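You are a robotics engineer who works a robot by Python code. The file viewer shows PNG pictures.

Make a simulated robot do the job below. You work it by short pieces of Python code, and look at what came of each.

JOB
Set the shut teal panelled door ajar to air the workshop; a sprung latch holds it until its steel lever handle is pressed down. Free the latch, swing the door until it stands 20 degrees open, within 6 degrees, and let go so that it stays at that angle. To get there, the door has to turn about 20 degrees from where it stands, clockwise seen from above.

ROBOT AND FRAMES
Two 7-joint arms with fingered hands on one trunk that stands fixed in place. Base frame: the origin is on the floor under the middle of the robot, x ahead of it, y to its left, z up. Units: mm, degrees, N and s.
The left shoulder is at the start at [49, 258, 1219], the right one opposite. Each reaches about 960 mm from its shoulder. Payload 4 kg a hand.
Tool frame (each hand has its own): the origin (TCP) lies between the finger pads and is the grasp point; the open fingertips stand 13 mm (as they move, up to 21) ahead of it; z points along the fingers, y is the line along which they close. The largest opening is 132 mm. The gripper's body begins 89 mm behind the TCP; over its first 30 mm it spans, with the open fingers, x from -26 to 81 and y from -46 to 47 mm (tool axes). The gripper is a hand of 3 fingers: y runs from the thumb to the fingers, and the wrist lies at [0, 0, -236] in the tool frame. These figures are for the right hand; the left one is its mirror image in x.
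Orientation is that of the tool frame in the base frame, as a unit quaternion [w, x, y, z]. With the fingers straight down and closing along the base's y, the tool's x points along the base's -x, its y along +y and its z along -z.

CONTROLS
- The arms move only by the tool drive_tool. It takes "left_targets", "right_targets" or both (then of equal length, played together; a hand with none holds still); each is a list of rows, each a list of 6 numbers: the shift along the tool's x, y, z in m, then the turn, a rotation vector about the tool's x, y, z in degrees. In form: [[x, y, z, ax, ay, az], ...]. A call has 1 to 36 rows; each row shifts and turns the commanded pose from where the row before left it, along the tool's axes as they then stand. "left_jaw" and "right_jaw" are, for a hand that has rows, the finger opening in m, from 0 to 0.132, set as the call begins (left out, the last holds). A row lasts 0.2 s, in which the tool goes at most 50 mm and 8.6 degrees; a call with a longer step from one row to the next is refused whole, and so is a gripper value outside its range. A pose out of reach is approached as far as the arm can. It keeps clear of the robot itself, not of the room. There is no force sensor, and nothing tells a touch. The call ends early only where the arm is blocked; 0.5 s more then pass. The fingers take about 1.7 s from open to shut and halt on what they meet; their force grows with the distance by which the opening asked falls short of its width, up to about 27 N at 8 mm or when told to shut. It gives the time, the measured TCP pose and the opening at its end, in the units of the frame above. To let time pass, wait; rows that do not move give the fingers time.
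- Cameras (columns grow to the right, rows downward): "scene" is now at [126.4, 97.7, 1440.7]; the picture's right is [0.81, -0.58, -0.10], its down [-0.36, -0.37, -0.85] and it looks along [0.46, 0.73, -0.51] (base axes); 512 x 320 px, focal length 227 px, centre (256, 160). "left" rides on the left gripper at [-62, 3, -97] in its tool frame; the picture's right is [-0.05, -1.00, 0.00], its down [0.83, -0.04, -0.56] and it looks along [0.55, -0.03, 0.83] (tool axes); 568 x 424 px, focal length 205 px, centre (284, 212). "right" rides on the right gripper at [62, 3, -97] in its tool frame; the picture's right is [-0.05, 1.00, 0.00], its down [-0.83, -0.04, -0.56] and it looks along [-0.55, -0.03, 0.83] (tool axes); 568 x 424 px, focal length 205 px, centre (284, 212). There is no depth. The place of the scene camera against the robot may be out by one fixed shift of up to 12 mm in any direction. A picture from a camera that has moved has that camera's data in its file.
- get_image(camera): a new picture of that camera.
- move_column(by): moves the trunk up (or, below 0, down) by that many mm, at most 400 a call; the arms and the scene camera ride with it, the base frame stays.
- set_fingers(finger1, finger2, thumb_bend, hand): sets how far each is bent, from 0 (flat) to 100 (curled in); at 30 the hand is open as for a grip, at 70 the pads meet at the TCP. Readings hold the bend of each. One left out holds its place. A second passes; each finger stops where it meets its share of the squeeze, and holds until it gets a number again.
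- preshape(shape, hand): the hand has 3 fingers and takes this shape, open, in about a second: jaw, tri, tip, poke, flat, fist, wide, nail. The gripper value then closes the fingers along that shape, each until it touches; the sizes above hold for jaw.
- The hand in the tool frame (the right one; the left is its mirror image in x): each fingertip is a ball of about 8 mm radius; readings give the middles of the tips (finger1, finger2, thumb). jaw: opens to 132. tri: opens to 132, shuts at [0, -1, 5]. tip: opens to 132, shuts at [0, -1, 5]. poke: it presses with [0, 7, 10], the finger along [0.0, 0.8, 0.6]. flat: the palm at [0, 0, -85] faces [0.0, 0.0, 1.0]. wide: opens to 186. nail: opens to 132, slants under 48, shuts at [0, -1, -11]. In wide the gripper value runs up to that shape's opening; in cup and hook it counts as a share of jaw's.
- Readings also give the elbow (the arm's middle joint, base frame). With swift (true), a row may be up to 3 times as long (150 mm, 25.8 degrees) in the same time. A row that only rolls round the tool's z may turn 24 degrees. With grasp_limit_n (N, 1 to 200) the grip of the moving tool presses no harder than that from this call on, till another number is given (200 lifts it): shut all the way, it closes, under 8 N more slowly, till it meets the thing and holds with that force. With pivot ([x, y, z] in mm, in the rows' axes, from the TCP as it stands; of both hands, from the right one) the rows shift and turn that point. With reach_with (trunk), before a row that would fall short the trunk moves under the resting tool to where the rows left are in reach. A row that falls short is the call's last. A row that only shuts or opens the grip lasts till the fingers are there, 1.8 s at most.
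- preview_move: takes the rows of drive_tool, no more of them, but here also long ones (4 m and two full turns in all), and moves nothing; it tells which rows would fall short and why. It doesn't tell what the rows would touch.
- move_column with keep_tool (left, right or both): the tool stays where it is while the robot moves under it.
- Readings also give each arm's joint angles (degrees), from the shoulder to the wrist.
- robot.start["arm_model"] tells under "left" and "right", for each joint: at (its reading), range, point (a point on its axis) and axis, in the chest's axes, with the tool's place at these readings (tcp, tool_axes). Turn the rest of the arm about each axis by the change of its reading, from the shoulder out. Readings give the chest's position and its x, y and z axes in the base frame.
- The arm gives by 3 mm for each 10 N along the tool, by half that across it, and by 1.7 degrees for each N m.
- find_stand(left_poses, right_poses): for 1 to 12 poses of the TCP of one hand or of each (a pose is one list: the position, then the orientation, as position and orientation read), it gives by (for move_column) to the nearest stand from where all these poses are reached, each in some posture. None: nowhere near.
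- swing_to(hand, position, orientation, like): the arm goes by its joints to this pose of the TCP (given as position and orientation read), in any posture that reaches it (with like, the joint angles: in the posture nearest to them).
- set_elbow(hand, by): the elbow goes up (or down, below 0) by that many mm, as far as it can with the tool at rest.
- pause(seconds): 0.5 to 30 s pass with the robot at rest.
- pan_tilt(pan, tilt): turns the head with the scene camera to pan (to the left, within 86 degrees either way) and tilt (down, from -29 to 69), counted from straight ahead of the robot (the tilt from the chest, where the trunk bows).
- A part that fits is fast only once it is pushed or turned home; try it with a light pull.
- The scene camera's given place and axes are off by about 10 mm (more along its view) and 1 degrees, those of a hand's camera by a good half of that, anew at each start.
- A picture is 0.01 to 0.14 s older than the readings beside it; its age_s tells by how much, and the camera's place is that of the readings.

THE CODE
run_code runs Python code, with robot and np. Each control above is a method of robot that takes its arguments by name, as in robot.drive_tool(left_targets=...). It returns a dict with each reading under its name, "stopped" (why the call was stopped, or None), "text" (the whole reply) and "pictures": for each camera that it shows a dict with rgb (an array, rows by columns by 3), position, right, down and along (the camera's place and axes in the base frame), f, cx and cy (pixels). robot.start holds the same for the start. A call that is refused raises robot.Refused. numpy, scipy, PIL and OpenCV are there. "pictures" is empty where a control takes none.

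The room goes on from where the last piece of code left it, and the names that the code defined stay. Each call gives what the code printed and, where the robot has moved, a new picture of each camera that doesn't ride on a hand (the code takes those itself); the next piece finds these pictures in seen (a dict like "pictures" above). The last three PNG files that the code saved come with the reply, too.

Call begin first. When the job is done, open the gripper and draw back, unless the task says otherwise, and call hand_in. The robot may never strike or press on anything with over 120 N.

Request:
begin()

```text
The code runs in /workdir/runs/start0.
time: 0.0
left_position: [424.6, 476.9, 1154.6]
left_orientation: [0.001, -0.001, 1.0, 0.0]
left_finger_gap: 131.9
left_shape: jaw
left_bend: [30.0, 30.0, 30.0]
left_fingertips: [[-11.5, 74.2, 5.5], [12.4, 74.0, 5.3], [0.2, -75.7, 4.1]]
left_joint angles: [11.3, 104.4, 9.7, 99.9, -73.2, 101.2, -77.8]
left_elbow: [71.9, 586.9, 1311.4]
right_position: [487.5, 51.1, 1109.5]
right_orientation: [0.0, 0.0, 1.0, -0.001]
right_finger_gap: 131.9
right_shape: jaw
right_bend: [30.0, 30.0, 30.0]
right_fingertips: [[12.4, 73.5, 4.4], [-12.5, 74.1, 4.5], [0.7, -75.4, 4.2]]
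right_joint angles: [94.7, 12.1, -69.4, 102.1, 92.3, -110.1, 0.0]
right_elbow: [387.1, -301.4, 1220.7]
trunk travel left (down, up): [-250.0, 212.0]
chest position: [13.2, 2.7, 1222.3]
chest axes: [[0.9929, -0.0007, -0.1191], [0.0004, 1.0, -0.0021], [0.1191, 0.0021, 0.9929]]
head pan, tilt: [54.9, 26.9]
at 0 s; pictures: scene
```

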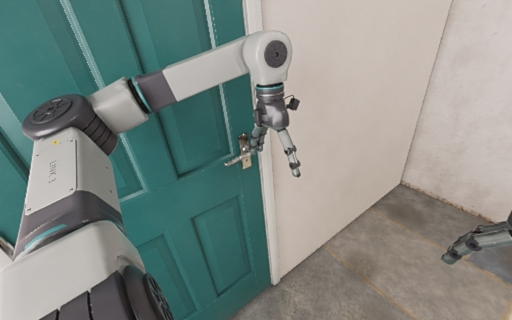

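```python
from PIL import Image
import json
print({k:v for k,v in robot.start.items() if k not in('pictures',)})
def save(p,name,s=2):
    im=Image.fromarray(np.asarray(p['rgb']).astype(np.uint8))
    im.resize((im.width*s,im.height*s),Image.LANCZOS).save(name)
for c in ['scene','left','right']:
    r=robot.get_image(camera=c)
    p=r['pictures'][c]
    print(c,{k:v for k,v in p.items() if k!='rgb'})
    save(p,c+'.png')
```

```text
{'stopped': None, 'text': 'time: 0.0\nleft_position: [424.6, 476.9, 1154.6]\nleft_orientation: [0.001, -0.001, 1.0, 0.0]\nleft_finger_gap: 131.9\nleft_shape: jaw\nleft_bend: [30.0, 30.0, 30.0]\nleft_fingertips: [[-11.5, 74.2, 5.5], [12.4, 74.0, 5.3], [0.2, -75.7, 4.1]]\nleft_joint angles: [11.3, 104.4, 9.7, 99.9, -73.2, 101.2, -77.8]\nleft_elbow: [71.9, 586.9, 1311.4]\nright_position: [487.5, 51.1, 1109.5]\nright_orientation: [0.0, 0.0, 1.0, -0.001]\nright_finger_gap: 131.9\nright_shape: jaw\nright_bend: [30.0, 30.0, 30.0]\nright_fingertips: [[12.4, 73.5, 4.4], [-12.5, 74.1, 4.5], [0.7, -75.4, 4.2]]\nright_joint angles: [94.7, 12.1, -69.4, 102.1, 92.3, -110.1, 0.0]\nright_elbow: [387.1, -301.4, 1220.7]\ntrunk travel left (down, up): [-250.0, 212.0]\nchest position: [13.2, 2.7, 1222.3]\nchest axes: [[0.9929, -0.0007, -0.1191], [0.0004, 1.0, -0.0021], [0.1191, 0.0021, 0.9929]]\nhead pan, tilt: [54.9, 26.9]', 'time': 0.0, 'left_position': [424.6, 476.9, 1154.6], 'left_orientation': [0.001, -0.001, 1.0, 0.0], 'left_finger_gap': 131.9, 'left_shape': 'jaw', 'left_bend': [30.0, 30.0, 30.0], 'left_fingertips': [[-11.5, 74.2, 5.5], [12.4, 74.0, 5.3], [0.2, -75.7, 4.1]], 'left_joint angles': [11.3, 104.4, 9.7, 99.9, -73.2, 101.2, -77.8], 'left_elbow': [71.9, 586.9, 1311.4], 'right_position': [487.5, 51.1, 1109.5], 'right_orientation': [0.0, 0.0, 1.0,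 -0.001], 'right_finger_gap': 131.9, 'right_shape': 'jaw', 'right_bend': [30.0, 30.0, 30.0], 'right_fingertips': [[12.4, 73.5, 4.4], [-12.5, 74.1, 4.5], [0.7, -75.4, 4.2]], 'right_joint angles': [94.7, 12.1, -69.4, 102.1, 92.3, -110.1, 0.0], 'right_elbow': [387.1, -301.4, 1220.7], 'trunk travel left (down, up)': [-250.0, 212.0], 'chest position': [13.2, 2.7, 1222.3], 'chest axes': [[0.9929, -0.0007, -0.1191], [0.0004, 1.0, -0.0021], [0.1191, 0.0021, 0.9929]], 'head pan, tilt': [54.9, 26.9], 'arm_model': {'left': {'at': [11.33, 104.36, 9.68, 99.86, -73.2, 101.22, -77.79], 'range': [[-66.0, 170.0], [-23.0, 147.0], [-147.0, 147.0], [2.0, 144.0], [-164.0, 164.0], [-115.0, 115.0], [-172.0, 172.0]], 'point': [[35.8, 182.1, 0.9], [35.7, 255.6, 1.1], [30.7, 354.2, 26.1], [48.3, 583.1, 95.5], [162.4, 588.2, 141.9], [383.8, 472.0, 218.3], [390.5, 472.2, 163.7]], 'axis': [[0.0003, -1.0, -0.0021], [0.9799, -0.0002, 0.1997], [0.0498, -0.9682, -0.245], [0.3554, 0.2465, -0.9016], [-0.9281, 0.2074, -0.3091], [0.2088, 0.9775, 0.029], [-0.1218, -0.0034, 0.9925]], 'slides': [False, False, False, False, False, False, False], 'tcp': [412.6, 472.9, -16.3], 'tool_axes': [[-0.9926, -0.0009, -0.1218], [-0.0013, 1.0, 0.0033], [0.1218, 0.0034, -0.9925]]}, 'right': {'at': [94.71, 12.14, -69.41, 102.14, 92.33, -110.09, 0.04], 'range': [[-66.0, 170.0], [-23.0, 147.0], [-147.0, 147.0], [2.0, 144.0], [-164.0, 164.0], [-115.0, 115.0], [-172.0, 172.0]], 'point': [[35.9, -187.2, 0.2], [35.9, -260.8, 0.0], [135.1, -282.2, 8.5], [371.9, -303.4, 39.8], [398.0, -192.0, 85.8], [451.9, 45.6, 180.6], [458.5, 45.8, 126.0]], 'axis': [[0.0003, -1.0, -0.0021], [0.0854, 0.0021, -0.9963], [0.9741, -0.2103, 0.0831], [-0.1536, -0.3459, 0.9256], [-0.0426, 0.9382, 0.3435], [0.9927, 0.0007, 0.121], [0.121, 0.0029, -0.9926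]], 'slides': [False, False, False, False, False, False, False], 'tcp': [480.5, 46.3, -54.0], 'tool_axes': [[-0.9927, -0.0001, -0.121], [-0.0004, 1.0, 0.0028], [0.121, 0.0029, -0.9926]]}}}
scene {'position': array([ 126.4,   97.7, 1440.7]), 'right': array([ 0.8121, -0.5755, -0.0962]), 'down': array([-0.3646, -0.3717, -0.8538]), 'along': array([ 0.4556,  0.7284, -0.5117]), 'f': 227.3, 'cx': 256.0, 'cy': 160.0, 'age_s': 0.046}
left {'position': array([ 486. ,  482.7, 1250.4]), 'right': array([ 0.0533, -0.9986,  0.0017]), 'down': array([-0.8301, -0.0434,  0.5559]), 'along': array([-0.555 , -0.031 , -0.8313]), 'f': 205.2, 'cx': 284.0, 'cy': 212.0, 'age_s': 0.031}
right {'position': array([ 424.3,   54.5, 1206.5]), 'right': array([ 5.200e-02,  9.986e-01, -4.000e-04]), 'down': array([ 0.8311, -0.043 ,  0.5546]), 'along': array([ 0.5537, -0.0292, -0.8322]), 'f': 205.2, 'cx': 284.0, 'cy': 212.0, 'age_s': 0.044}
at 0 s; pictures: scene.png, left.png, right.png
```

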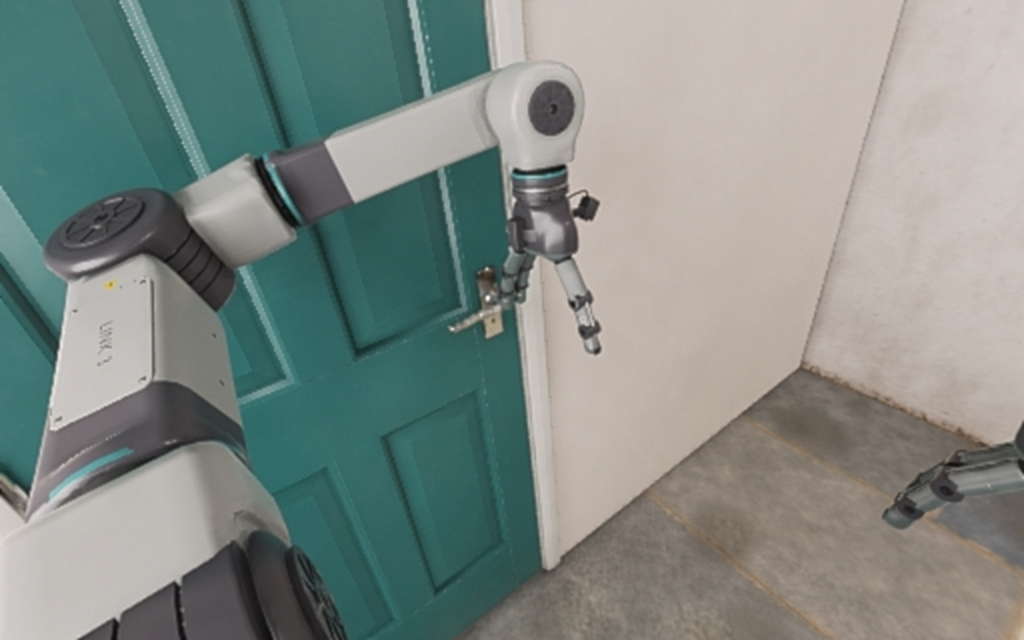

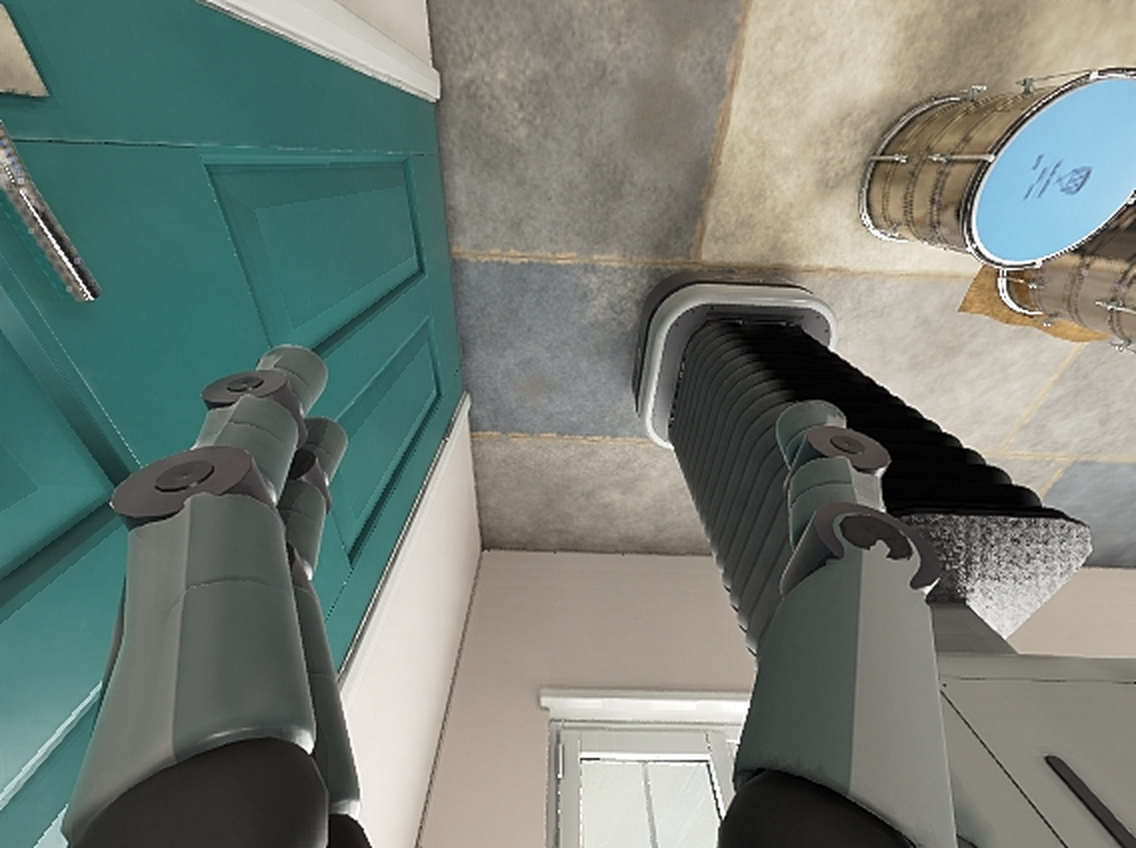

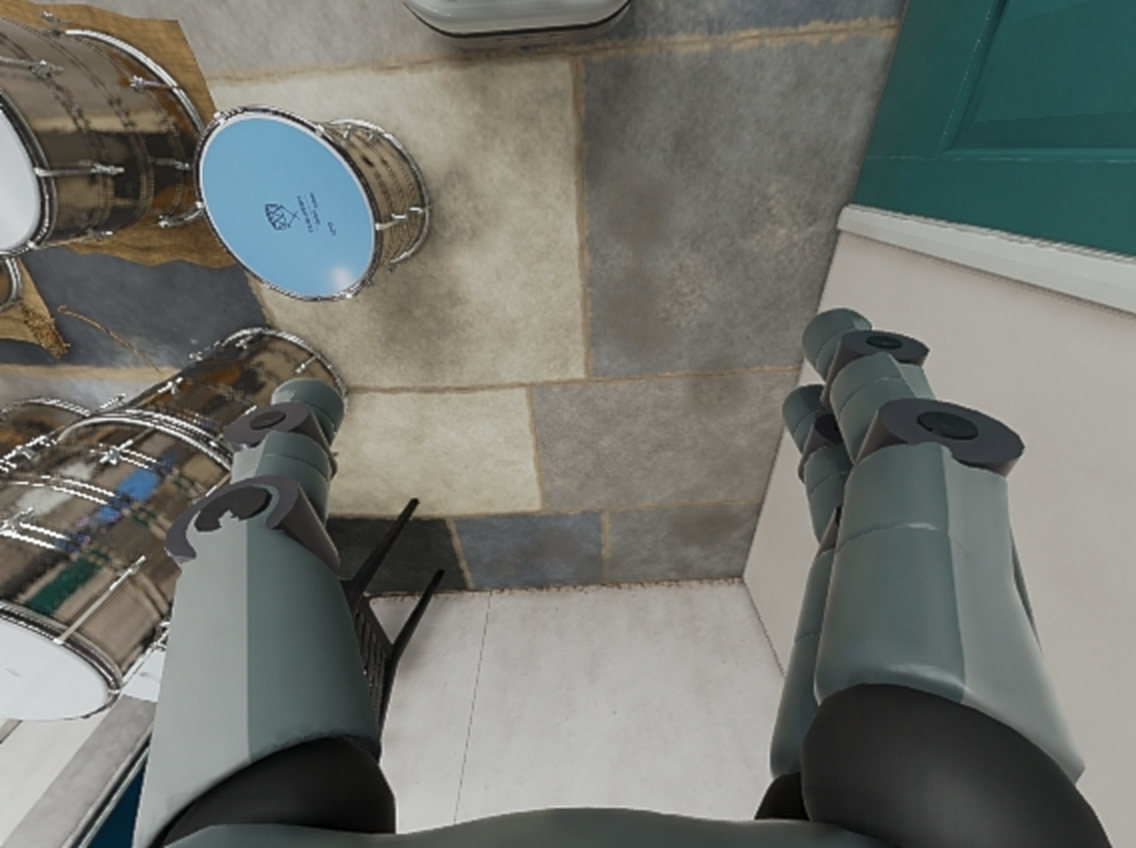

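```python
P0={c:robot.get_image(camera=c)['pictures'][c] for c in ['scene','left','right']}
def ray(p,u,v,s=1):
    u=(u+0.5)/s-0.5 if False else u/s; v=v/s
    d=p['along']+p['right']*(u-p['cx'])/p['f']+p['down']*(v-p['cy'])/p['f']
    return np.array(p['position'],float),d/np.linalg.norm(d)
def hit(p,u,v,s,ax,val):
    o,d=ray(p,u,v,s); t=(val-o[ax])/d[ax]; return o+t*d
def proj(p,X):
    d=np.asarray(X,float)-p['position']; z=d@p['along']
    return np.array([p['cx']+p['f']*(d@p['right'])/z,p['cy']+p['f']*(d@p['down'])/z])
def tri(rs):
    A=np.zeros((3,3));b=np.zeros(3)
    for o,d in rs:
        M=np.eye(3)-np.outer(d,d);A+=M;b+=M@o
    X=np.linalg.solve(A,b)
    return X,[np.linalg.norm(np.cross(X-o,d)) for o,d in rs]
for uv in [(437,102),(462,390),(470,395),(440,72),(483,548)]: print('L',uv,hit(P0['left'],*uv,2,2,0))
for uv in [(850,203),(910,2),(838,228),(745,578)]: print('R',uv,hit(P0['right'],*uv,2,2,0))
for uv in [(543,567),(463,636),(560,562),(803,367)]: print('S',uv,hit(P0['scene'],*uv,2,2,0))
print(tri([ray(P0['scene'],450,329,2),ray(P0['left'],90,295,2)]))
```

```text
L (437, 102) [564.18279552 800.03835379   0.        ]
L (462, 390) [-226.23511557  811.06932774    0.        ]
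L (470, 395) [-244.82764229  784.93062363    0.        ]
L (440, 72) [620.10801595 786.24369039   0.        ]
L (483, 548) [-1052.95348596   789.25130755     0.        ]
R (850, 203) [575.6390475  779.94888835   0.        ]
R (910, 2) [202.78484964 783.12737912   0.        ]
R (838, 228) [634.29245893 767.30770463   0.        ]
R (745, 578) [2140.50504019  799.25332595    0.        ]
S (543, 567) [585.35238206 812.35621478   0.        ]
S (463, 636) [277.23972874 797.84520758   0.        ]
S (560, 562) [638.80432146 790.87305704   0.        ]
S (803, 367) [ 2.16858944e+03  7.98023017e+02 -2.27373675e-13]
(array([ 402.81441957,  749.91641946, 1017.88922608]), [np.float64(2.0067778822619773), np.float64(2.006777882262163)])
at 0 s; pictures: none, as the robot has not moved
```

```python
from scipy.spatial.transform import Rotation as Ro, Slerp
S=dict(robot.start)
def q2R(q): return Ro.from_quat([q[1],q[2],q[3],q[0]]).as_matrix()
def R2q(R):
    q=Ro.from_matrix(R).as_quat(); return [float(q[3]),float(q[0]),float(q[1]),float(q[2])]
CMD={h:(np.array(S[h+'_position']),q2R(S[h+'_orientation'])) for h in('left','right')}
def rows_from(p,R,poses):
    rows=[]
    for p2,R2 in poses:
        d=R.T@(np.asarray(p2)-p)/1000; rv=np.degrees(Ro.from_matrix(R.T@R2).as_rotvec())
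        rows.append([float(x) for x in (*d,*rv)]); p,R=np.asarray(p2,float),R2
    return rows
def interp(p,R,p2,R2,step=30,ast=6):
    p2=np.asarray(p2,float)
    rv=Ro.from_matrix(R.T@R2).as_rotvec()
    n=max(1,int(np.ceil(max(np.linalg.norm(p2-p)/step,np.degrees(np.linalg.norm(rv))/ast))))
    return [(p+(p2-p)*i/n,R@Ro.from_rotvec(rv*i/n).as_matrix()) for i in range(1,n+1)]
def show(r,h='left'):
    print('t',r['time'],'stopped',r['stopped'],'pos',r[h+'_position'],'q',r[h+'_orientation'],'gap',r[h+'_finger_gap'],'\n joints',r[h+'_joint angles'],'elbow',r[h+'_elbow'],'chest',r['chest position'],'\n tips',r[h+'_fingertips'],r[h+'_bend'])
def Rx(a): return Ro.from_euler('x',a,degrees=True).as_matrix()
def Ry(a): return Ro.from_euler('y',a,degrees=True).as_matrix()
def Rz(a): return Ro.from_euler('z',a,degrees=True).as_matrix()
RD=np.array([[-1,0,0],[0,0,1],[0,1,0]],float) # cols: x_t=-x, y_t=+z, z_t=+y
print(np.linalg.det(RD),R2q(RD))
p,R=CMD['left']
ps=interp(p,R,[450,570,1030],RD)
r=robot.preview_move(left_targets=rows_from(p,R,ps)); print(r['text'])
print(robot.find_stand(left_poses=[[450,570,1030]+R2q(RD),[450,750,1018]+R2q(RD),[400,510,1018]+R2q(Rz(-20)@RD)])['text'])
```

```text
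1.0 [0.0, 0.0, 0.7071067811865475, 0.7071067811865475]
every row is in reach
left fingertips at the last pose, as now bent (base frame): [[461.0, 575.0, 1104.0], [437.0, 575.0, 1104.0], [448.0, 574.0, 955.0]]
by: 0.0
at 0 s; pictures: scene
```

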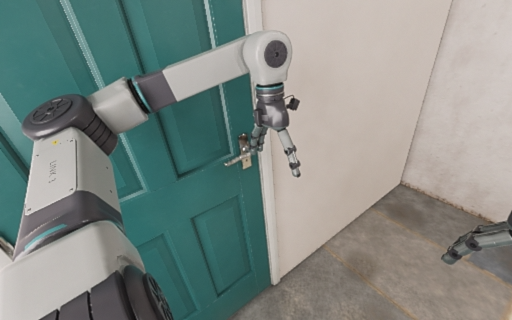

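```python
def go(poses,h='left',jaw=None,**kw):
    p,R=CMD[h]
    rows=rows_from(p,R,poses)
    a={h+'_targets':rows}
    if jaw is not None:a[h+'_jaw']=jaw
    r=robot.drive_tool(**a,**kw)
    if r['stopped']: CMD[h]=(np.array(r[h+'_position']),q2R(r[h+'_orientation']))
    else: CMD[h]=(np.asarray(poses[-1][0],float),poses[-1][1])
    show(r,h); return r
def moveto(p2,R2,h='left',step=30,ast=6,**kw):
    return go(interp(*CMD[h],p2,R2,step,ast),h,**kw)
def pic(c,name=None,s=2):
    p=robot.get_image(camera=c)['pictures'][c]
    save(p,name or c+'.png',s); return p
r=moveto([450,570,1030],RD)
print(r['text'])
L1=pic('left');S1=pic('scene')
```

```text
t 4.5 stopped None pos [449.4, 568.6, 1030.9] q [-0.002, 0.002, 0.709, 0.705] gap 131.9 
 joints [-48.0, 143.6, 15.7, 105.5, -123.4, 111.6, -31.6] elbow [296.1, 456.4, 1354.5] chest [13.4, 0.7, 1221.1] 
 tips [[-11.5, 74.2, 5.5], [12.4, 74.0, 5.3], [0.2, -75.7, 4.1]] [30.0, 30.0, 30.0]
time: 4.5
left_position: [449.4, 568.6, 1030.9]
left_orientation: [-0.002, 0.002, 0.709, 0.705]
left_finger_gap: 131.9
left_shape: jaw
left_bend: [30.0, 30.0, 30.0]
left_fingertips: [[-11.5, 74.2, 5.5], [12.4, 74.0, 5.3], [0.2, -75.7, 4.1]]
left_joint angles: [-48.0, 143.6, 15.7, 105.5, -123.4, 111.6, -31.6]
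left_elbow: [296.1, 456.4, 1354.5]
right_position: [487.3, 51.4, 1109.6]
right_orientation: [0.0, 0.0, 1.0, -0.001]
right_finger_gap: 131.9
right_shape: jaw
right_bend: [30.0, 30.0, 30.0]
right_fingertips: [[12.4, 73.5, 4.4], [-12.5, 74.1, 4.5], [0.7, -75.4, 4.2]]
right_joint angles: [94.8, 12.0, -69.3, 102.1, 92.5, -110.3, 0.3]
right_elbow: [390.9, -300.4, 1216.9]
left joints allow a turn about the tool's z of: [140.0, -200.0]
trunk travel left (down, up): [-250.0, 212.0]
chest position: [13.4, 0.7, 1221.1]
chest axes: [[0.9927, -0.0002, -0.1204], [0.0, 1.0, -0.0014], [0.1204, 0.0014, 0.9927]]
head pan, tilt: [54.9, 26.9]
at 4 s; pictures: scene, left.png, scene.png
```

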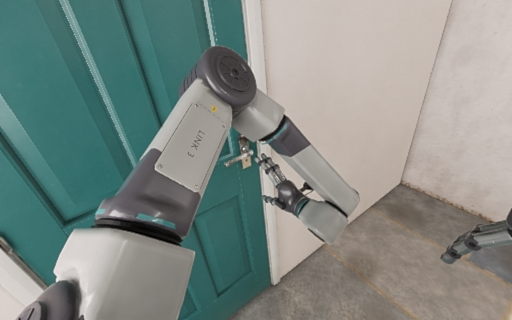

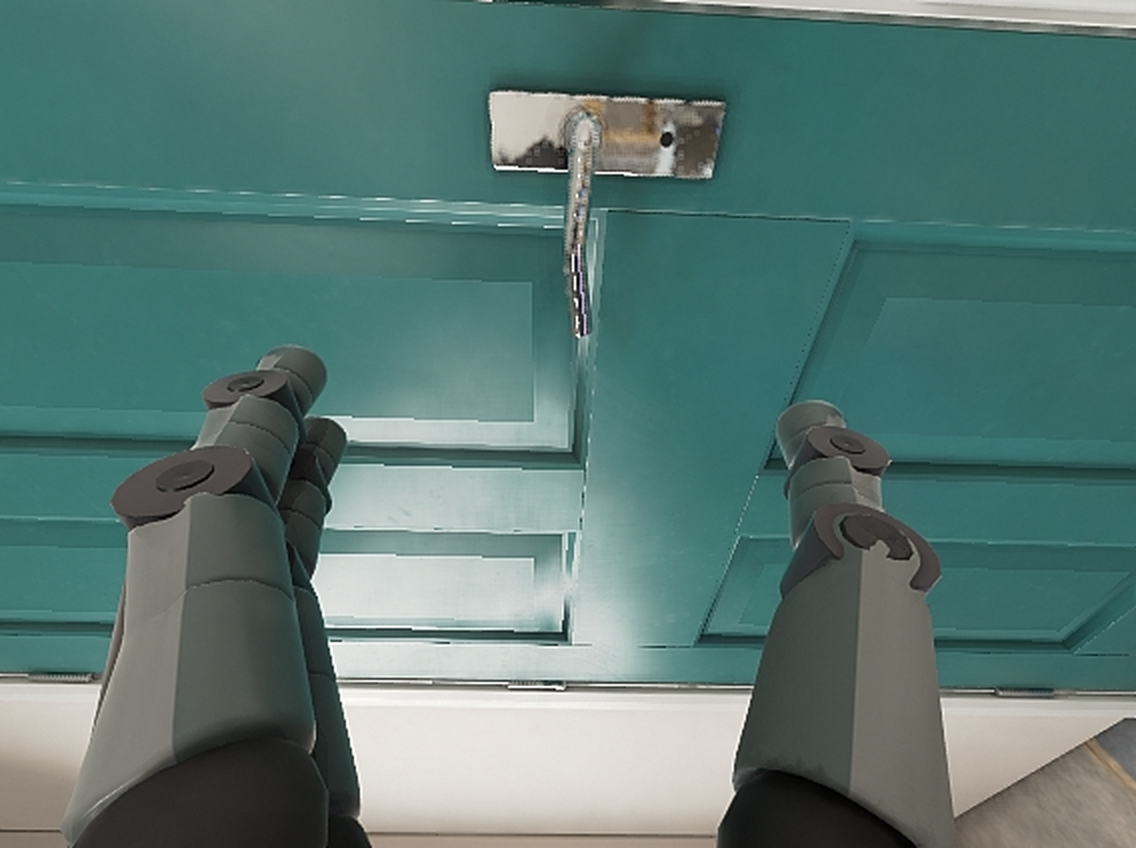

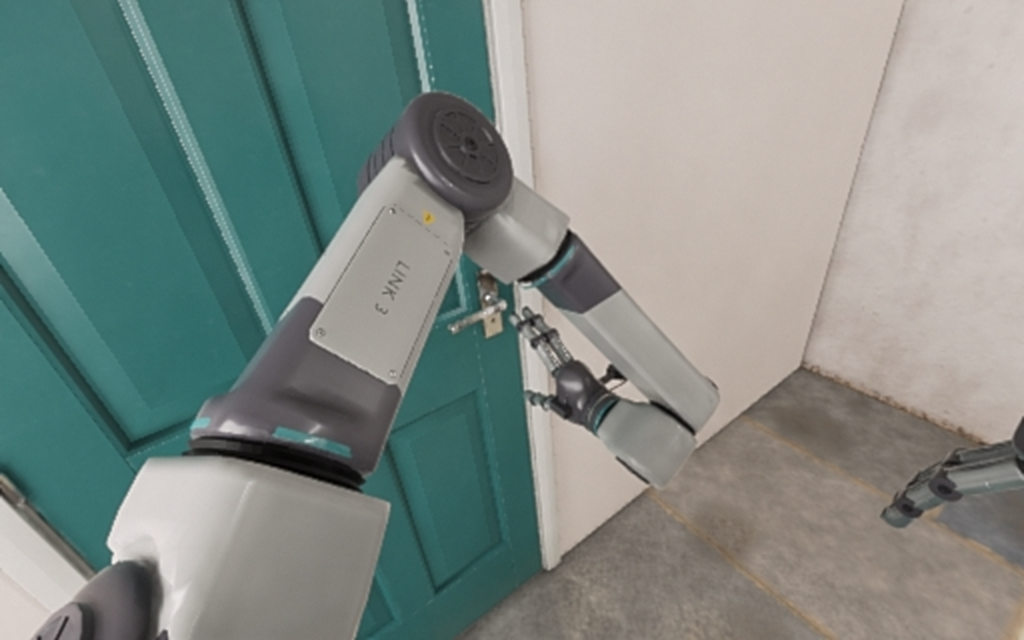

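```python
def crop(p,box,s,name):
    im=Image.fromarray(np.asarray(p['rgb']).astype(np.uint8)).crop(box)
    im.resize((im.width*s,im.height*s),Image.BICUBIC).save(name)
crop(L1,(230,30,380,180),6,'a.png')
crop(S1,(210,120,280,190),12,'b.png')
crop(P0['left'],(0,0,120,170),6,'c.png')
print({k:v for k,v in L1.items() if k!='rgb'})
```

```text
{'position': array([ 511.4,  471.6, 1033. ]), 'right': array([ 0.0473, -0.004 , -0.9989]), 'down': array([-0.8297, -0.557 , -0.0371]), 'along': array([-0.5561,  0.8306, -0.0296]), 'f': 205.2, 'cx': 284.0, 'cy': 212.0, 'age_s': 0.044}
at 4 s; pictures: a.png, b.png, c.png
```

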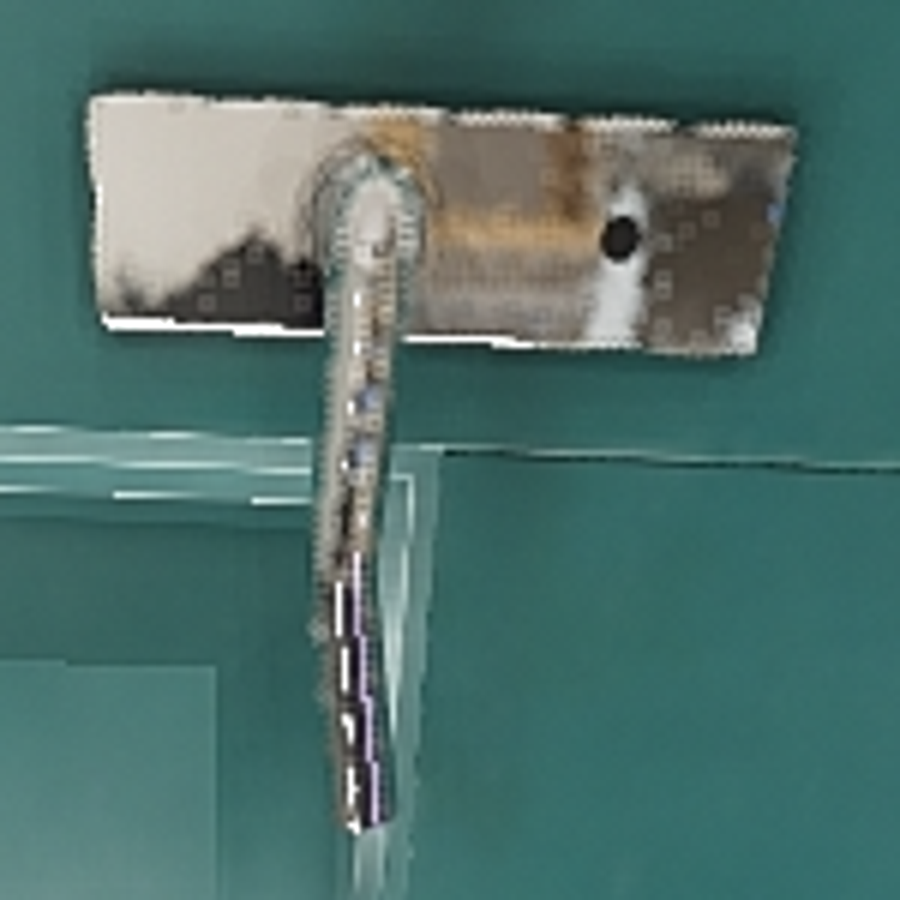

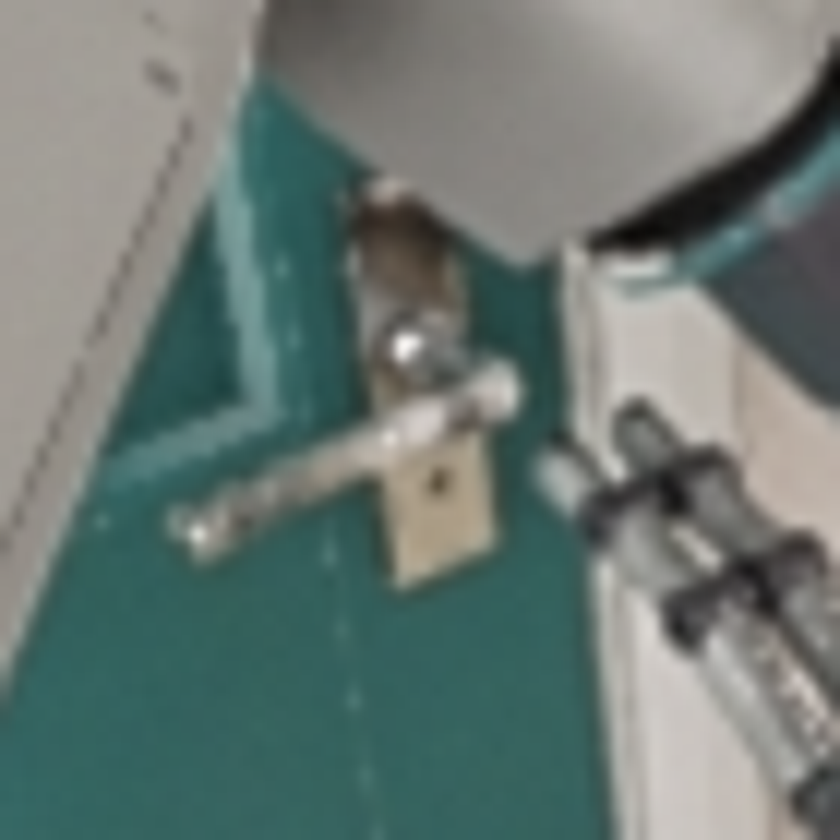

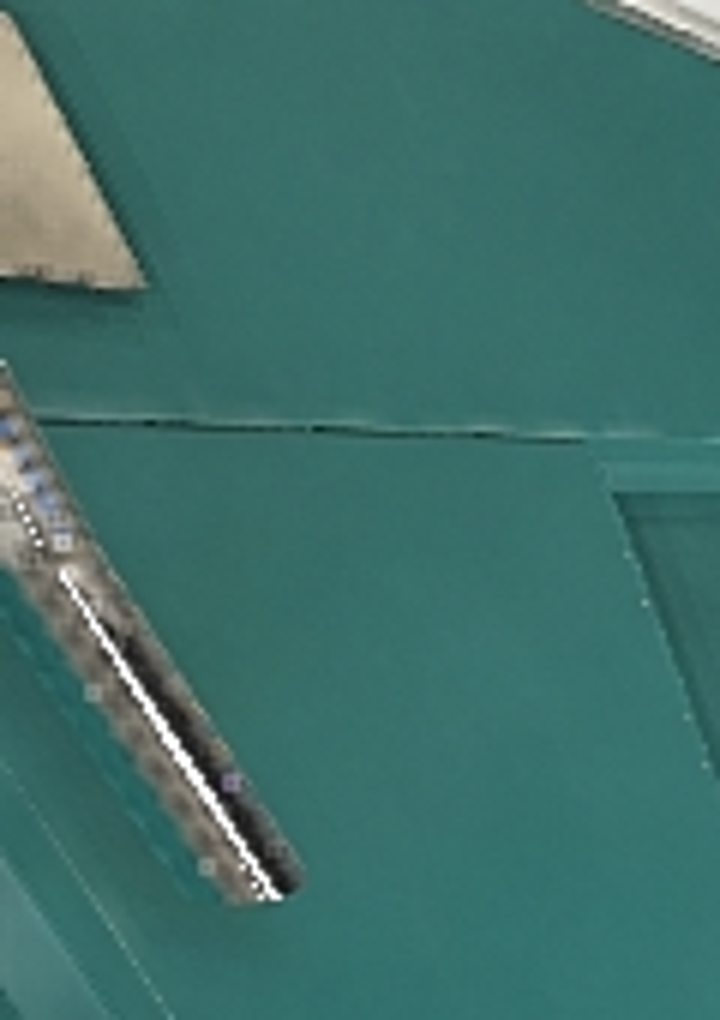

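```python
a=lambda u,v:ray(L1,230+u/6,30+v/6)
b=lambda u,v:ray(S1,210+u/12,120+v/12)
c=lambda u,v:ray(P0['left'],u/6,v/6)
np.set_printoptions(precision=1,suppress=True)
print('tip',tri([a(365,830),c(262,898)]),tri([a(365,830),b(190,535)]))
print('plate low corner',tri([a(756,352),c(148,290)]),tri([a(756,352),b(400,590)]))
print('plate low corner2',tri([a(796,128),b(497,542)]))
print('key',tri([a(620,238),b(437,482)]))
print('neck out',tri([a(375,205),b(492,390)]))
print('bend',tri([a(345,560),c(55,560)]))
print('panel corner',tri([ray(L1,852,220,2),ray(P0['left'],201,158,2)]))
for y in (795,800,805):
  for uv in [(490,90),(493,168),(727,102),(713,179),(667,139),(583,130)]: print(y,uv,hit(L1,*uv,2,1,y))
for y in(790,800):
  for uv in [(535,685),(60,677),(1025,692),(800,15)]: print('hinge',y,uv,hit(L1,*uv,2,1,y))
print('hinge',tri([ray(L1,535,685,2),ray(S1,10,487,2)]))
```

```text
tip (array([ 400.5,  750.9, 1016.9]), [np.float64(0.37105327732274945), np.float64(0.37105327732253623)]) (array([ 403.2,  746. , 1018.5]), [np.float64(1.687225013508927), np.float64(1.6872250135090883)])
plate low corner (array([497.9, 798.3, 932.3]), [np.float64(2.03205014747325), np.float64(2.03205014747329)]) (array([499.5, 799. , 931.7]), [np.float64(0.7315469972281095), np.float64(0.7315469972280313)])
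plate low corner2 (array([539.9, 798.1, 933.6]), [np.float64(0.5622652322270226), np.float64(0.5622652322270967)])
key (array([519.3, 798. , 967.1]), [np.float64(0.5385530184677594), np.float64(0.5385530184677206)])
neck out (array([ 520.1,  753.7, 1021.7]), [np.float64(1.7554232943193682), np.float64(1.7554232943196773)])
bend (array([ 459.4,  743.1, 1025.1]), [np.float64(2.0606512893590536), np.float64(2.0606512893589572)])
panel corner (array([470.3, 804.8, 820.2]), [np.float64(7.646152524601619), np.float64(7.646152524601496)])
795 (490, 90) [ 539.1  795.  1080.9]
795 (493, 168) [ 498.5  795.  1081.3]
795 (727, 102) [540.3 795.  934. ]
795 (713, 179) [499.1 795.  932.7]
795 (667, 139) [519.8 795.  967.9]
795 (583, 130) [ 521.9  795.  1022.6]
800 (490, 90) [ 539.6  800.  1081.7]
800 (493, 168) [ 498.3  800.  1082.1]
800 (727, 102) [540.8 800.  932.5]
800 (713, 179) [498.9 800.  931.1]
800 (667, 139) [519.9 800.  966.9]
800 (583, 130) [ 522.1  800.  1022.4]
805 (490, 90) [ 540.   805.  1082.4]
805 (493, 168) [ 498.1  805.  1082.8]
805 (727, 102) [541.2 805.  931. ]
805 (713, 179) [498.8 805.  929.6]
805 (667, 139) [520.  805.  965.9]
805 (583, 130) [ 522.2  805.  1022.3]
hinge 790 (535, 685) [-215.   790.  1051.1]
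hinge 790 (60, 677) [-217.1  790.  1798.9]
hinge 790 (1025, 692) [-208.3  790.   230. ]
hinge 790 (800, 15) [579.9 790.  904.7]
hinge 800 (535, 685) [-237.8  800.  1051.7]
hinge 800 (60, 677) [-240.  800. 1823.]
hinge 800 (1025, 692) [-230.9  800.   204.8]
hinge 800 (800, 15) [582.  800.  900.7]
hinge (array([-189. ,  775.9, 1047.4]), [np.float64(3.9160904333916244), np.float64(3.9160904333921156)])
at 4 s; pictures: none, as the robot has not moved
```

```python
from scipy.optimize import least_squares
AM=S['arm_model']['left']
at=np.array(AM['at']);rng=np.array(AM['range']);pts=np.array(AM['point']);axs=np.array(AM['axis']);axs/=np.linalg.norm(axs,axis=1)[:,None]
T0=np.array(AM['tcp']);U,_,Vt=np.linalg.svd(np.array(AM['tool_axes']).T);RT0=U@Vt
CP=np.array(r['chest position']);CR=np.array(r['chest axes']).T
def fk(q,dz=0):
    R=np.eye(3);t=np.zeros(3);J=[]
    for i in range(7):
        J.append(R@pts[i]+t)
        Ri=Ro.from_rotvec(axs[i]*np.radians(q[i]-at[i])).as_matrix()
        t=R@(pts[i]-Ri@pts[i])+t;R=R@Ri
    o=CP+[0,0,dz]
    return CR@(R@T0+t)+o,CR@R@RT0,np.array(J)@CR.T+o
print(fk(r['left_joint angles']))
def ik(p,R,q0,dz=0,w=0.02):
    def f(q):
        P,Q,J=fk(q,dz)
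        return np.r_[P-p,np.degrees(Ro.from_matrix(Q.T@R).as_rotvec())*5,w*(q-q0)]
    s=least_squares(f,np.clip(q0,rng[:,0]+1,rng[:,1]-1),bounds=(rng[:,0],rng[:,1]))
    return s.x,np.linalg.norm(s.fun[:6])
PIV=np.array([520,748,1022.]);HIN=np.array([-225,795,0.])
def handpose(press,door,G=np.array([442,756,1023.]),R0=RD,back=0):
    p=PIV+Ry(-press)@(G-PIV);R=Ry(-press)@R0
    p=HIN+Rz(-door)@(p-HIN);R=Rz(-door)@R
    return p-back*R[:,2],R
rs=np.random.RandomState(0)
for name,(pp,RR) in dict(grasp=handpose(0,0),pressed=handpose(45,0),end=handpose(0,20),back=handpose(0,20,back=70)).items():
    sols=[]
    for k in range(25):
        q0=rng[:,0]+(rng[:,1]-rng[:,0])*rs.rand(7)
        q,e=ik(pp,RR,q0)
        if e<1: sols.append((min((q-rng[:,0]).min(),(rng[:,1]-q).min()),q,fk(q)[2][3]))
    sols.sort(key=lambda s:-s[0]);print(name,pp)
    for s in sols[:8]:print('  ',round(s[0]),s[1],s[2])
```

```text
(array([ 444.8,  566.3, 1032.7]), array([[-1.,  0., -0.],
       [-0.,  0.,  1.],
       [ 0.,  1., -0.]]), array([[  49. ,  182.8, 1217.4],
       [  49.1,  256.3, 1217.6],
       [ 116. ,  316.7, 1264.9],
       [ 293.9,  450.9, 1353.6],
       [ 377.6,  423.2, 1267.5],
       [ 445.2,  329.9, 1032.8],
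       [ 445.1,  384.9, 1032.7]]))
grasp [ 442.  756. 1023.]
   35 [ 17.1  12.4  27.6  89.2 -76.4 -63.   74. ] [135.8 343.7 899.5]
   33 [ 18.8   9.7  30.2  89.1 -79.3 -60.1  73.4] [145.2 329.2 898.5]
   33 [ 18.9   9.5  30.3  89.1 -79.5 -60.   73.3] [145.7 328.4 898.5]
   32 [ 19.5   8.6  31.3  89.  -80.5 -59.   73.1] [149.2 323.2 898.4]
   31 [   5.2   34.8   21.3  108.   129.8   83.9 -115.5] [ 71.3 459.9 944.8]
   27 [  4.9  42.2   4.1  91.7 -47.6 -88.1  87.8] [ 72.4 486.2 966.7]
   19 [ 29.4  -3.8  45.7  89.  -96.3 -44.6  72.6] [200.4 256.7 911.9]
   18 [  2.4  57.8  -7.6  94.  -32.1 -97.5  98.7] [  66.2  541.5 1031.3]
pressed [464.1 756.  967.6]
   41 [ 14.   21.1  16.8  79.9 -71.  -70.8 131.4] [118.9 387.2 910.5]
   37 [  9.7  28.3  19.1  99.5 121.8  78.1 -65.8] [ 94.1 426.5 925.5]
   37 [ 11.2  29.8   8.2  80.6 -61.3 -78.2 134.7] [102.9 428.9 928.4]
   23 [  9.2  49.6 -11.9  83.2 -39.3 -92.4 146. ] [ 89.3 511.  994.3]
   21 [  7.6  51.6   1.9  97.  141.6  94.4 -51.7] [  83.7  523.3 1008.2]
   19 [ 10.3  55.4 -18.8  84.3 -32.7 -95.7 150.2] [  91.4  530.2 1018.8]
   14 [  36.7   -9.5   59.3   80.8 -120.6  -35.9  135.5] [232.8 227.2 931.7]
   9 [ -56.5  127.    -0.6   96.9   37.2  -95.1 -157.1] [ 245.7  527.6 1281.5]
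end [ 388.4  530.2 1023. ]
   18 [-14.1   4.9   5.4 126.1 -77.2 -69.3  73.2] [-41.6 288.4 890.3]
   18 [-14.3   6.7   4.7 126.1 -76.3 -70.9  73.7] [-42.6 298.6 891.8]
   18 [-15.2  14.7   1.7 126.4 -72.3 -77.9  76. ] [-44.5 343.4 901.3]
   18 [-15.6  18.6   0.2 126.5 -70.3 -81.3  77.3] [-44.  364.7 907.8]
   13 [ -15.8   44.8  -10.4  127.9  -55.3 -102.3   89.4] [-16.4 491.8 979.6]
   9 [-10.3 -14.3  13.6 125.8 -86.9 -51.7  70.1] [-18.3 179.9 892.1]
   0 [ -44.1  141.3   10.4  129.7 -138.7  115.   -20.8] [ 276.9  464.  1363.5]
   0 [-15.3  62.1   0.4 143.  142.6 115.  -97.9] [  18.8  556.5 1058.6]
back [ 364.5  464.4 1023. ]
   14 [-16.7  20.5 -11.3 130.2 -76.4 -92.   77.9] [-50.  369.6 911.5]
   12 [-18.9 -10.7   0.6 129.9 -92.6 -63.4  74.8] [-67.2 194.  903. ]
   11 [-18.9 -11.7   1.  129.9 -93.2 -62.4  74.9] [-66.6 187.9 904.1]
   8 [ -12.7   37.9  -20.   130.9  -66.1 -107.5   83.9] [-14.2 456.7 948.9]
   6 [-18.9 -16.8   2.9 129.9 -96.1 -57.7  75.4] [-63.3 160.1 910.2]
   0 [  -9.1   46.7  -26.   131.5  -59.9 -115.    88.5] [ 10.2 494.1 976.2]
at 4 s; pictures: none, as the robot has not moved
```

```python
qc=np.array(r['left_joint angles'])
qt,e=ik(np.array([440,560,1025.]),RD,np.array([-5,20,10,115,-70,-75,78.]));print(qt,e)
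for t in np.linspace(0,1,11):
    P,Q,J=fk(qc+(qt-qc)*t);print(round(t,1),P,'wrist',J[5],'elbow',J[3],'z',np.round(Q[:,2]*100))
```

```text
[  8.9  10.5   2.4 104.3 -79.2 -90.3  73.3] 0.003526694094360224
0.0 [ 444.8  566.3 1032.7] wrist [ 445.2  329.9 1032.8] elbow [ 293.9  450.9 1353.6] z [ -0. 100.  -0.]
0.1 [433.  590.5 948.7] wrist [ 440.8  379.5 1054.9] elbow [ 239.4  510.2 1342.5] z [ -3.  89. -45.]
0.2 [445.5 562.7 878.8] wrist [ 428.8  420.5 1066.8] elbow [ 181.5  555.7 1313.3] z [  7.  60. -80.]
0.3 [487.6 504.8 850.6] wrist [ 413.7  450.8 1068.5] elbow [ 126.3  584.7 1267.3] z [ 31.  23. -92.]
0.4 [546.6 448.6 877.5] wrist [ 399.5  468.9 1061.4] elbow [  79.5  595.9 1207.9] z [ 62.  -9. -78.]
0.5 [598.4 422.5 950.6] wrist [ 389.5  474.1 1048.2] elbow [  45.4  588.4 1140. ] z [ 88. -22. -41.]
0.6 [ 620.8  439.1 1040.3] wrist [ 386.1  466.3 1032.5] elbow [  26.8  562.8 1069.6] z [ 99. -11.   3.]
0.7 [ 604.   490.  1109.3] wrist [ 390.4  445.8 1018.3] elbow [  24.4  520.4 1003.2] z [90. 19. 39.]
0.8 [ 555.6  548.4 1129.3] wrist [ 402.1  414.  1009.9] elbow [ 36.9 463.6 947. ] z [65. 57. 51.]
0.9 [ 494.3  580.7 1094.5] wrist [ 419.6  372.5 1011.1] elbow [ 61.3 395.5 906.4] z [32. 88. 35.]
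1.0 [ 440.  560. 1025.] wrist [ 440.   323.6 1024.9] elbow [ 93.  319.7 885.3] z [ -0. 100.   0.]
at 4 s; pictures: none, as the robot has not moved
```

```python
qt,e=ik(np.array([440,570,1025.]),RD,np.array([3,22,0,108,-70,-90,78.]),w=0.05);print(qt,e)
for t in (0.22,0.45,0.72,1.0):
    q=qc+(qt-qc)*t;P,Q,J=fk(q)
    if t==1:P,Q=np.array([440,570,1025.]),RD
    r=robot.swing_to(hand='left',position=[float(x) for x in P],orientation=R2q(Q),like=[float(x) for x in q])
    print(q);show(r)
    if r['stopped'] or np.abs(np.array(r['left_joint angles'])-q).max()>25:break
CMD['left']=(np.array(r['left_position']),q2R(r['left_orientation']))
L2=pic('left');S2=pic('scene')
```

```text
[  8.4  18.5  -1.7 104.3 -72.3 -96.1  75.2] 0.00829349920488439
[ -35.6  116.1   11.9  105.2 -112.2   65.9   -8.1]
t 6.3 stopped None pos [450.9, 547.6, 867.7] q [0.148, -0.333, 0.901, 0.236] gap 131.9 
 joints [-33.9, 116.5, 10.4, 106.6, -112.3, 66.0, -6.9] elbow [175.1, 561.3, 1318.8] chest [13.6, 1.7, 1222.0] 
 tips [[-11.5, 74.2, 5.5], [12.4, 74.0, 5.3], [0.2, -75.7, 4.1]] [30.0, 30.0, 30.0]
[ -22.6   87.3    7.9  105.  -100.4   18.1   16.5]
t 8.2 stopped None pos [577.5, 423.7, 911.8] q [0.224, -0.631, 0.642, -0.375] gap 131.9 
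 joints [-26.4, 85.8, 13.4, 106.1, -102.2, 20.2, 17.0] elbow [64.0, 592.9, 1185.1] chest [14.2, 1.8, 1219.3] 
 tips [[-11.5, 74.2, 5.5], [12.4, 74.0, 5.3], [0.2, -75.7, 4.1]] [30.0, 30.0, 30.0]
[ -7.4  53.6   3.2 104.6 -86.6 -37.9  45.3]
t 10.9 stopped None pos [599.5, 505.5, 1121.0] q [-0.109, 0.53, 0.083, 0.837] gap 131.9 
 joints [28.5, 85.0, -54.5, 106.0, -66.0, -66.5, 54.0] elbow [85.7, 592.7, 1177.5] chest [10.5, 2.1, 1226.2] 
 tips [[-11.5, 74.2, 5.5], [12.4, 74.0, 5.3], [0.2, -75.7, 4.1]] [30.0, 30.0, 30.0]
at 11 s; pictures: scene, left.png, scene.png
```

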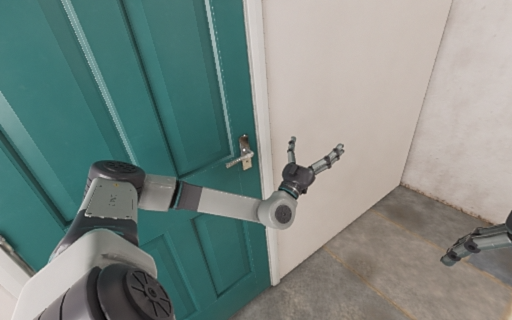

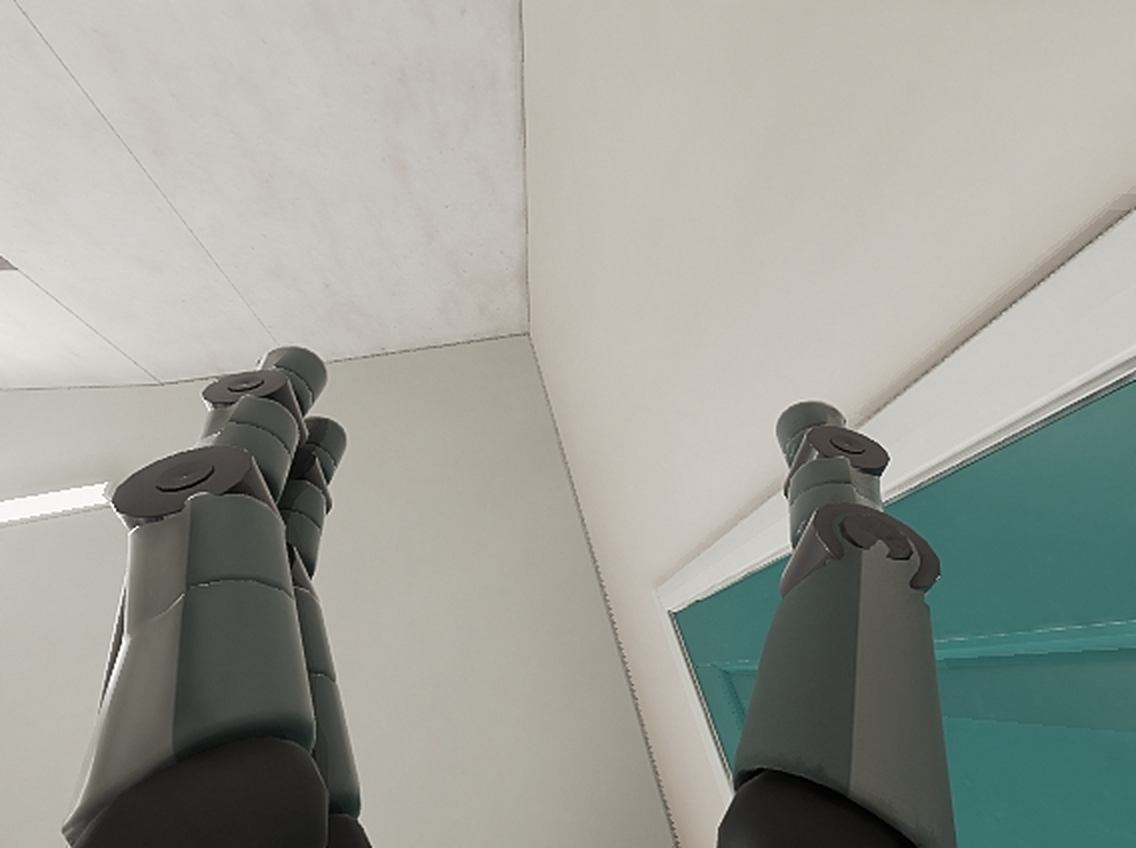

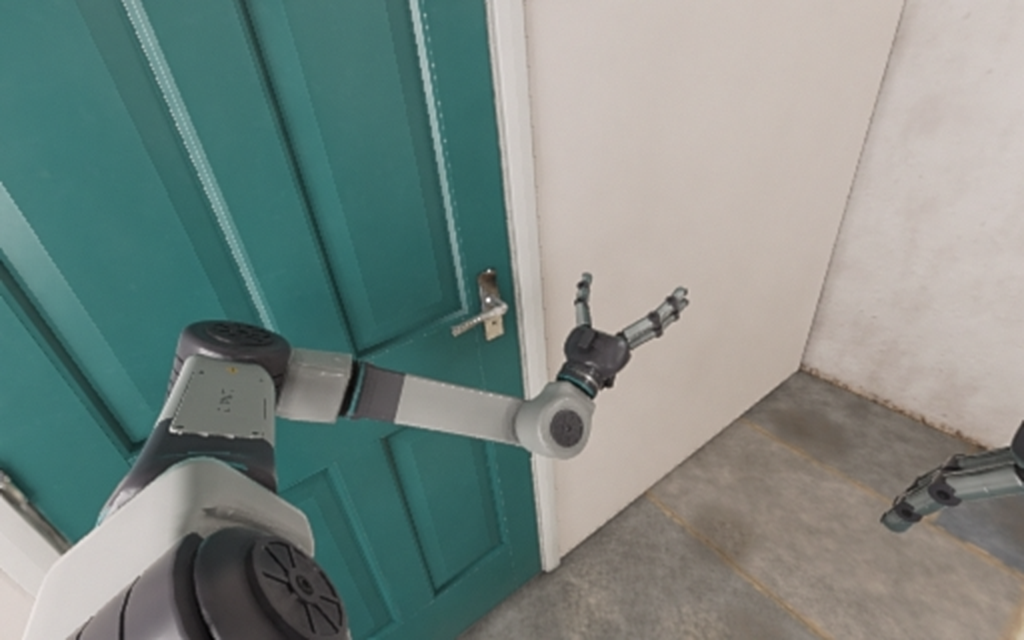

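```python
r=robot.set_elbow(hand='left',by=-220);show(r)
qc=np.array(r['left_joint angles'])
for t in np.linspace(0,1,6):
    P,Q,J=fk(qc+(qt-qc)*t);print(round(t,1),P,'wrist',J[5],'elbow',J[3],'z',np.round(Q[:,2]*100))
CMD['left']=(np.array(r['left_position']),q2R(r['left_orientation']))
print(robot.preview_move(left_targets=rows_from(*CMD['left'],interp(*CMD['left'],[440,590,1025],RD)))['text'])
```

```text
t 13.5 stopped None pos [599.8, 505.3, 1121.2] q [-0.11, 0.53, 0.082, 0.837] gap 131.9 
 joints [-5.4, 38.4, 11.8, 105.3, -99.8, -24.0, 46.2] elbow [22.8, 476.1, 960.2] chest [13.2, 1.8, 1225.0] 
 tips [[-11.5, 74.2, 5.5], [12.4, 74.0, 5.3], [0.2, -75.7, 4.1]] [30.0, 30.0, 30.0]
0.0 [ 596.9  499.4 1118.3] wrist [ 391.2  439.4 1018.7] elbow [ 24.1 472.4 954.9] z [87. 25. 42.]
0.2 [ 571.5  529.9 1135.7] wrist [ 399.2  421.2 1016. ] elbow [ 34.6 452.5 939. ] z [73. 46. 51.]
0.4 [ 539.8  559.3 1132. ] wrist [ 408.3  401.4 1015.1] elbow [ 46.7 431.6 925. ] z [56. 67. 49.]
0.6 [ 505.4  579.6 1108.6] wrist [ 418.3  380.3 1016.2] elbow [ 60.1 409.7 913.1] z [37. 84. 39.]
0.8 [ 471.5  584.5 1070.5] wrist [ 429.   357.7 1019.4] elbow [ 74.5 387.  903.6] z [18. 96. 22.]
1.0 [ 440.  570. 1025.] wrist [ 440.   333.6 1024.9] elbow [ 89.9 363.5 896.4] z [  0. 100.   0.]
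every row is in reach
left fingertips at the last pose, as now bent (base frame): [[451.0, 593.0, 1099.0], [427.0, 593.0, 1099.0], [440.0, 591.0, 950.0]]
at 14 s; pictures: scene
```

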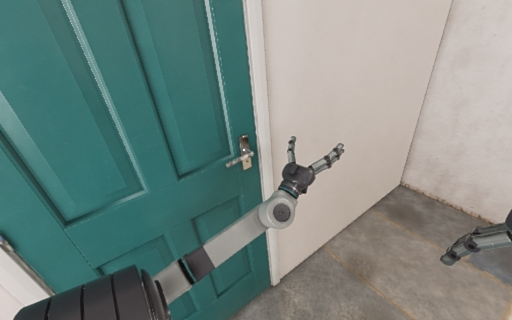

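```python
r=moveto([442,620,1023],RD)
L2=pic('left');S2=pic('scene')
```

```text
t 17.3 stopped None pos [440.6, 616.1, 1023.2] q [-0.001, 0.001, 0.708, 0.706] gap 131.9 
 joints [12.3, -2.1, 18.9, 101.9, -88.0, -71.1, 72.3] elbow [111.5, 255.8, 889.2] chest [11.2, 1.4, 1226.0] 
 tips [[-11.5, 74.2, 5.5], [12.4, 74.0, 5.3], [0.2, -75.7, 4.1]] [30.0, 30.0, 30.0]
at 17 s; pictures: scene, left.png, scene.png
```

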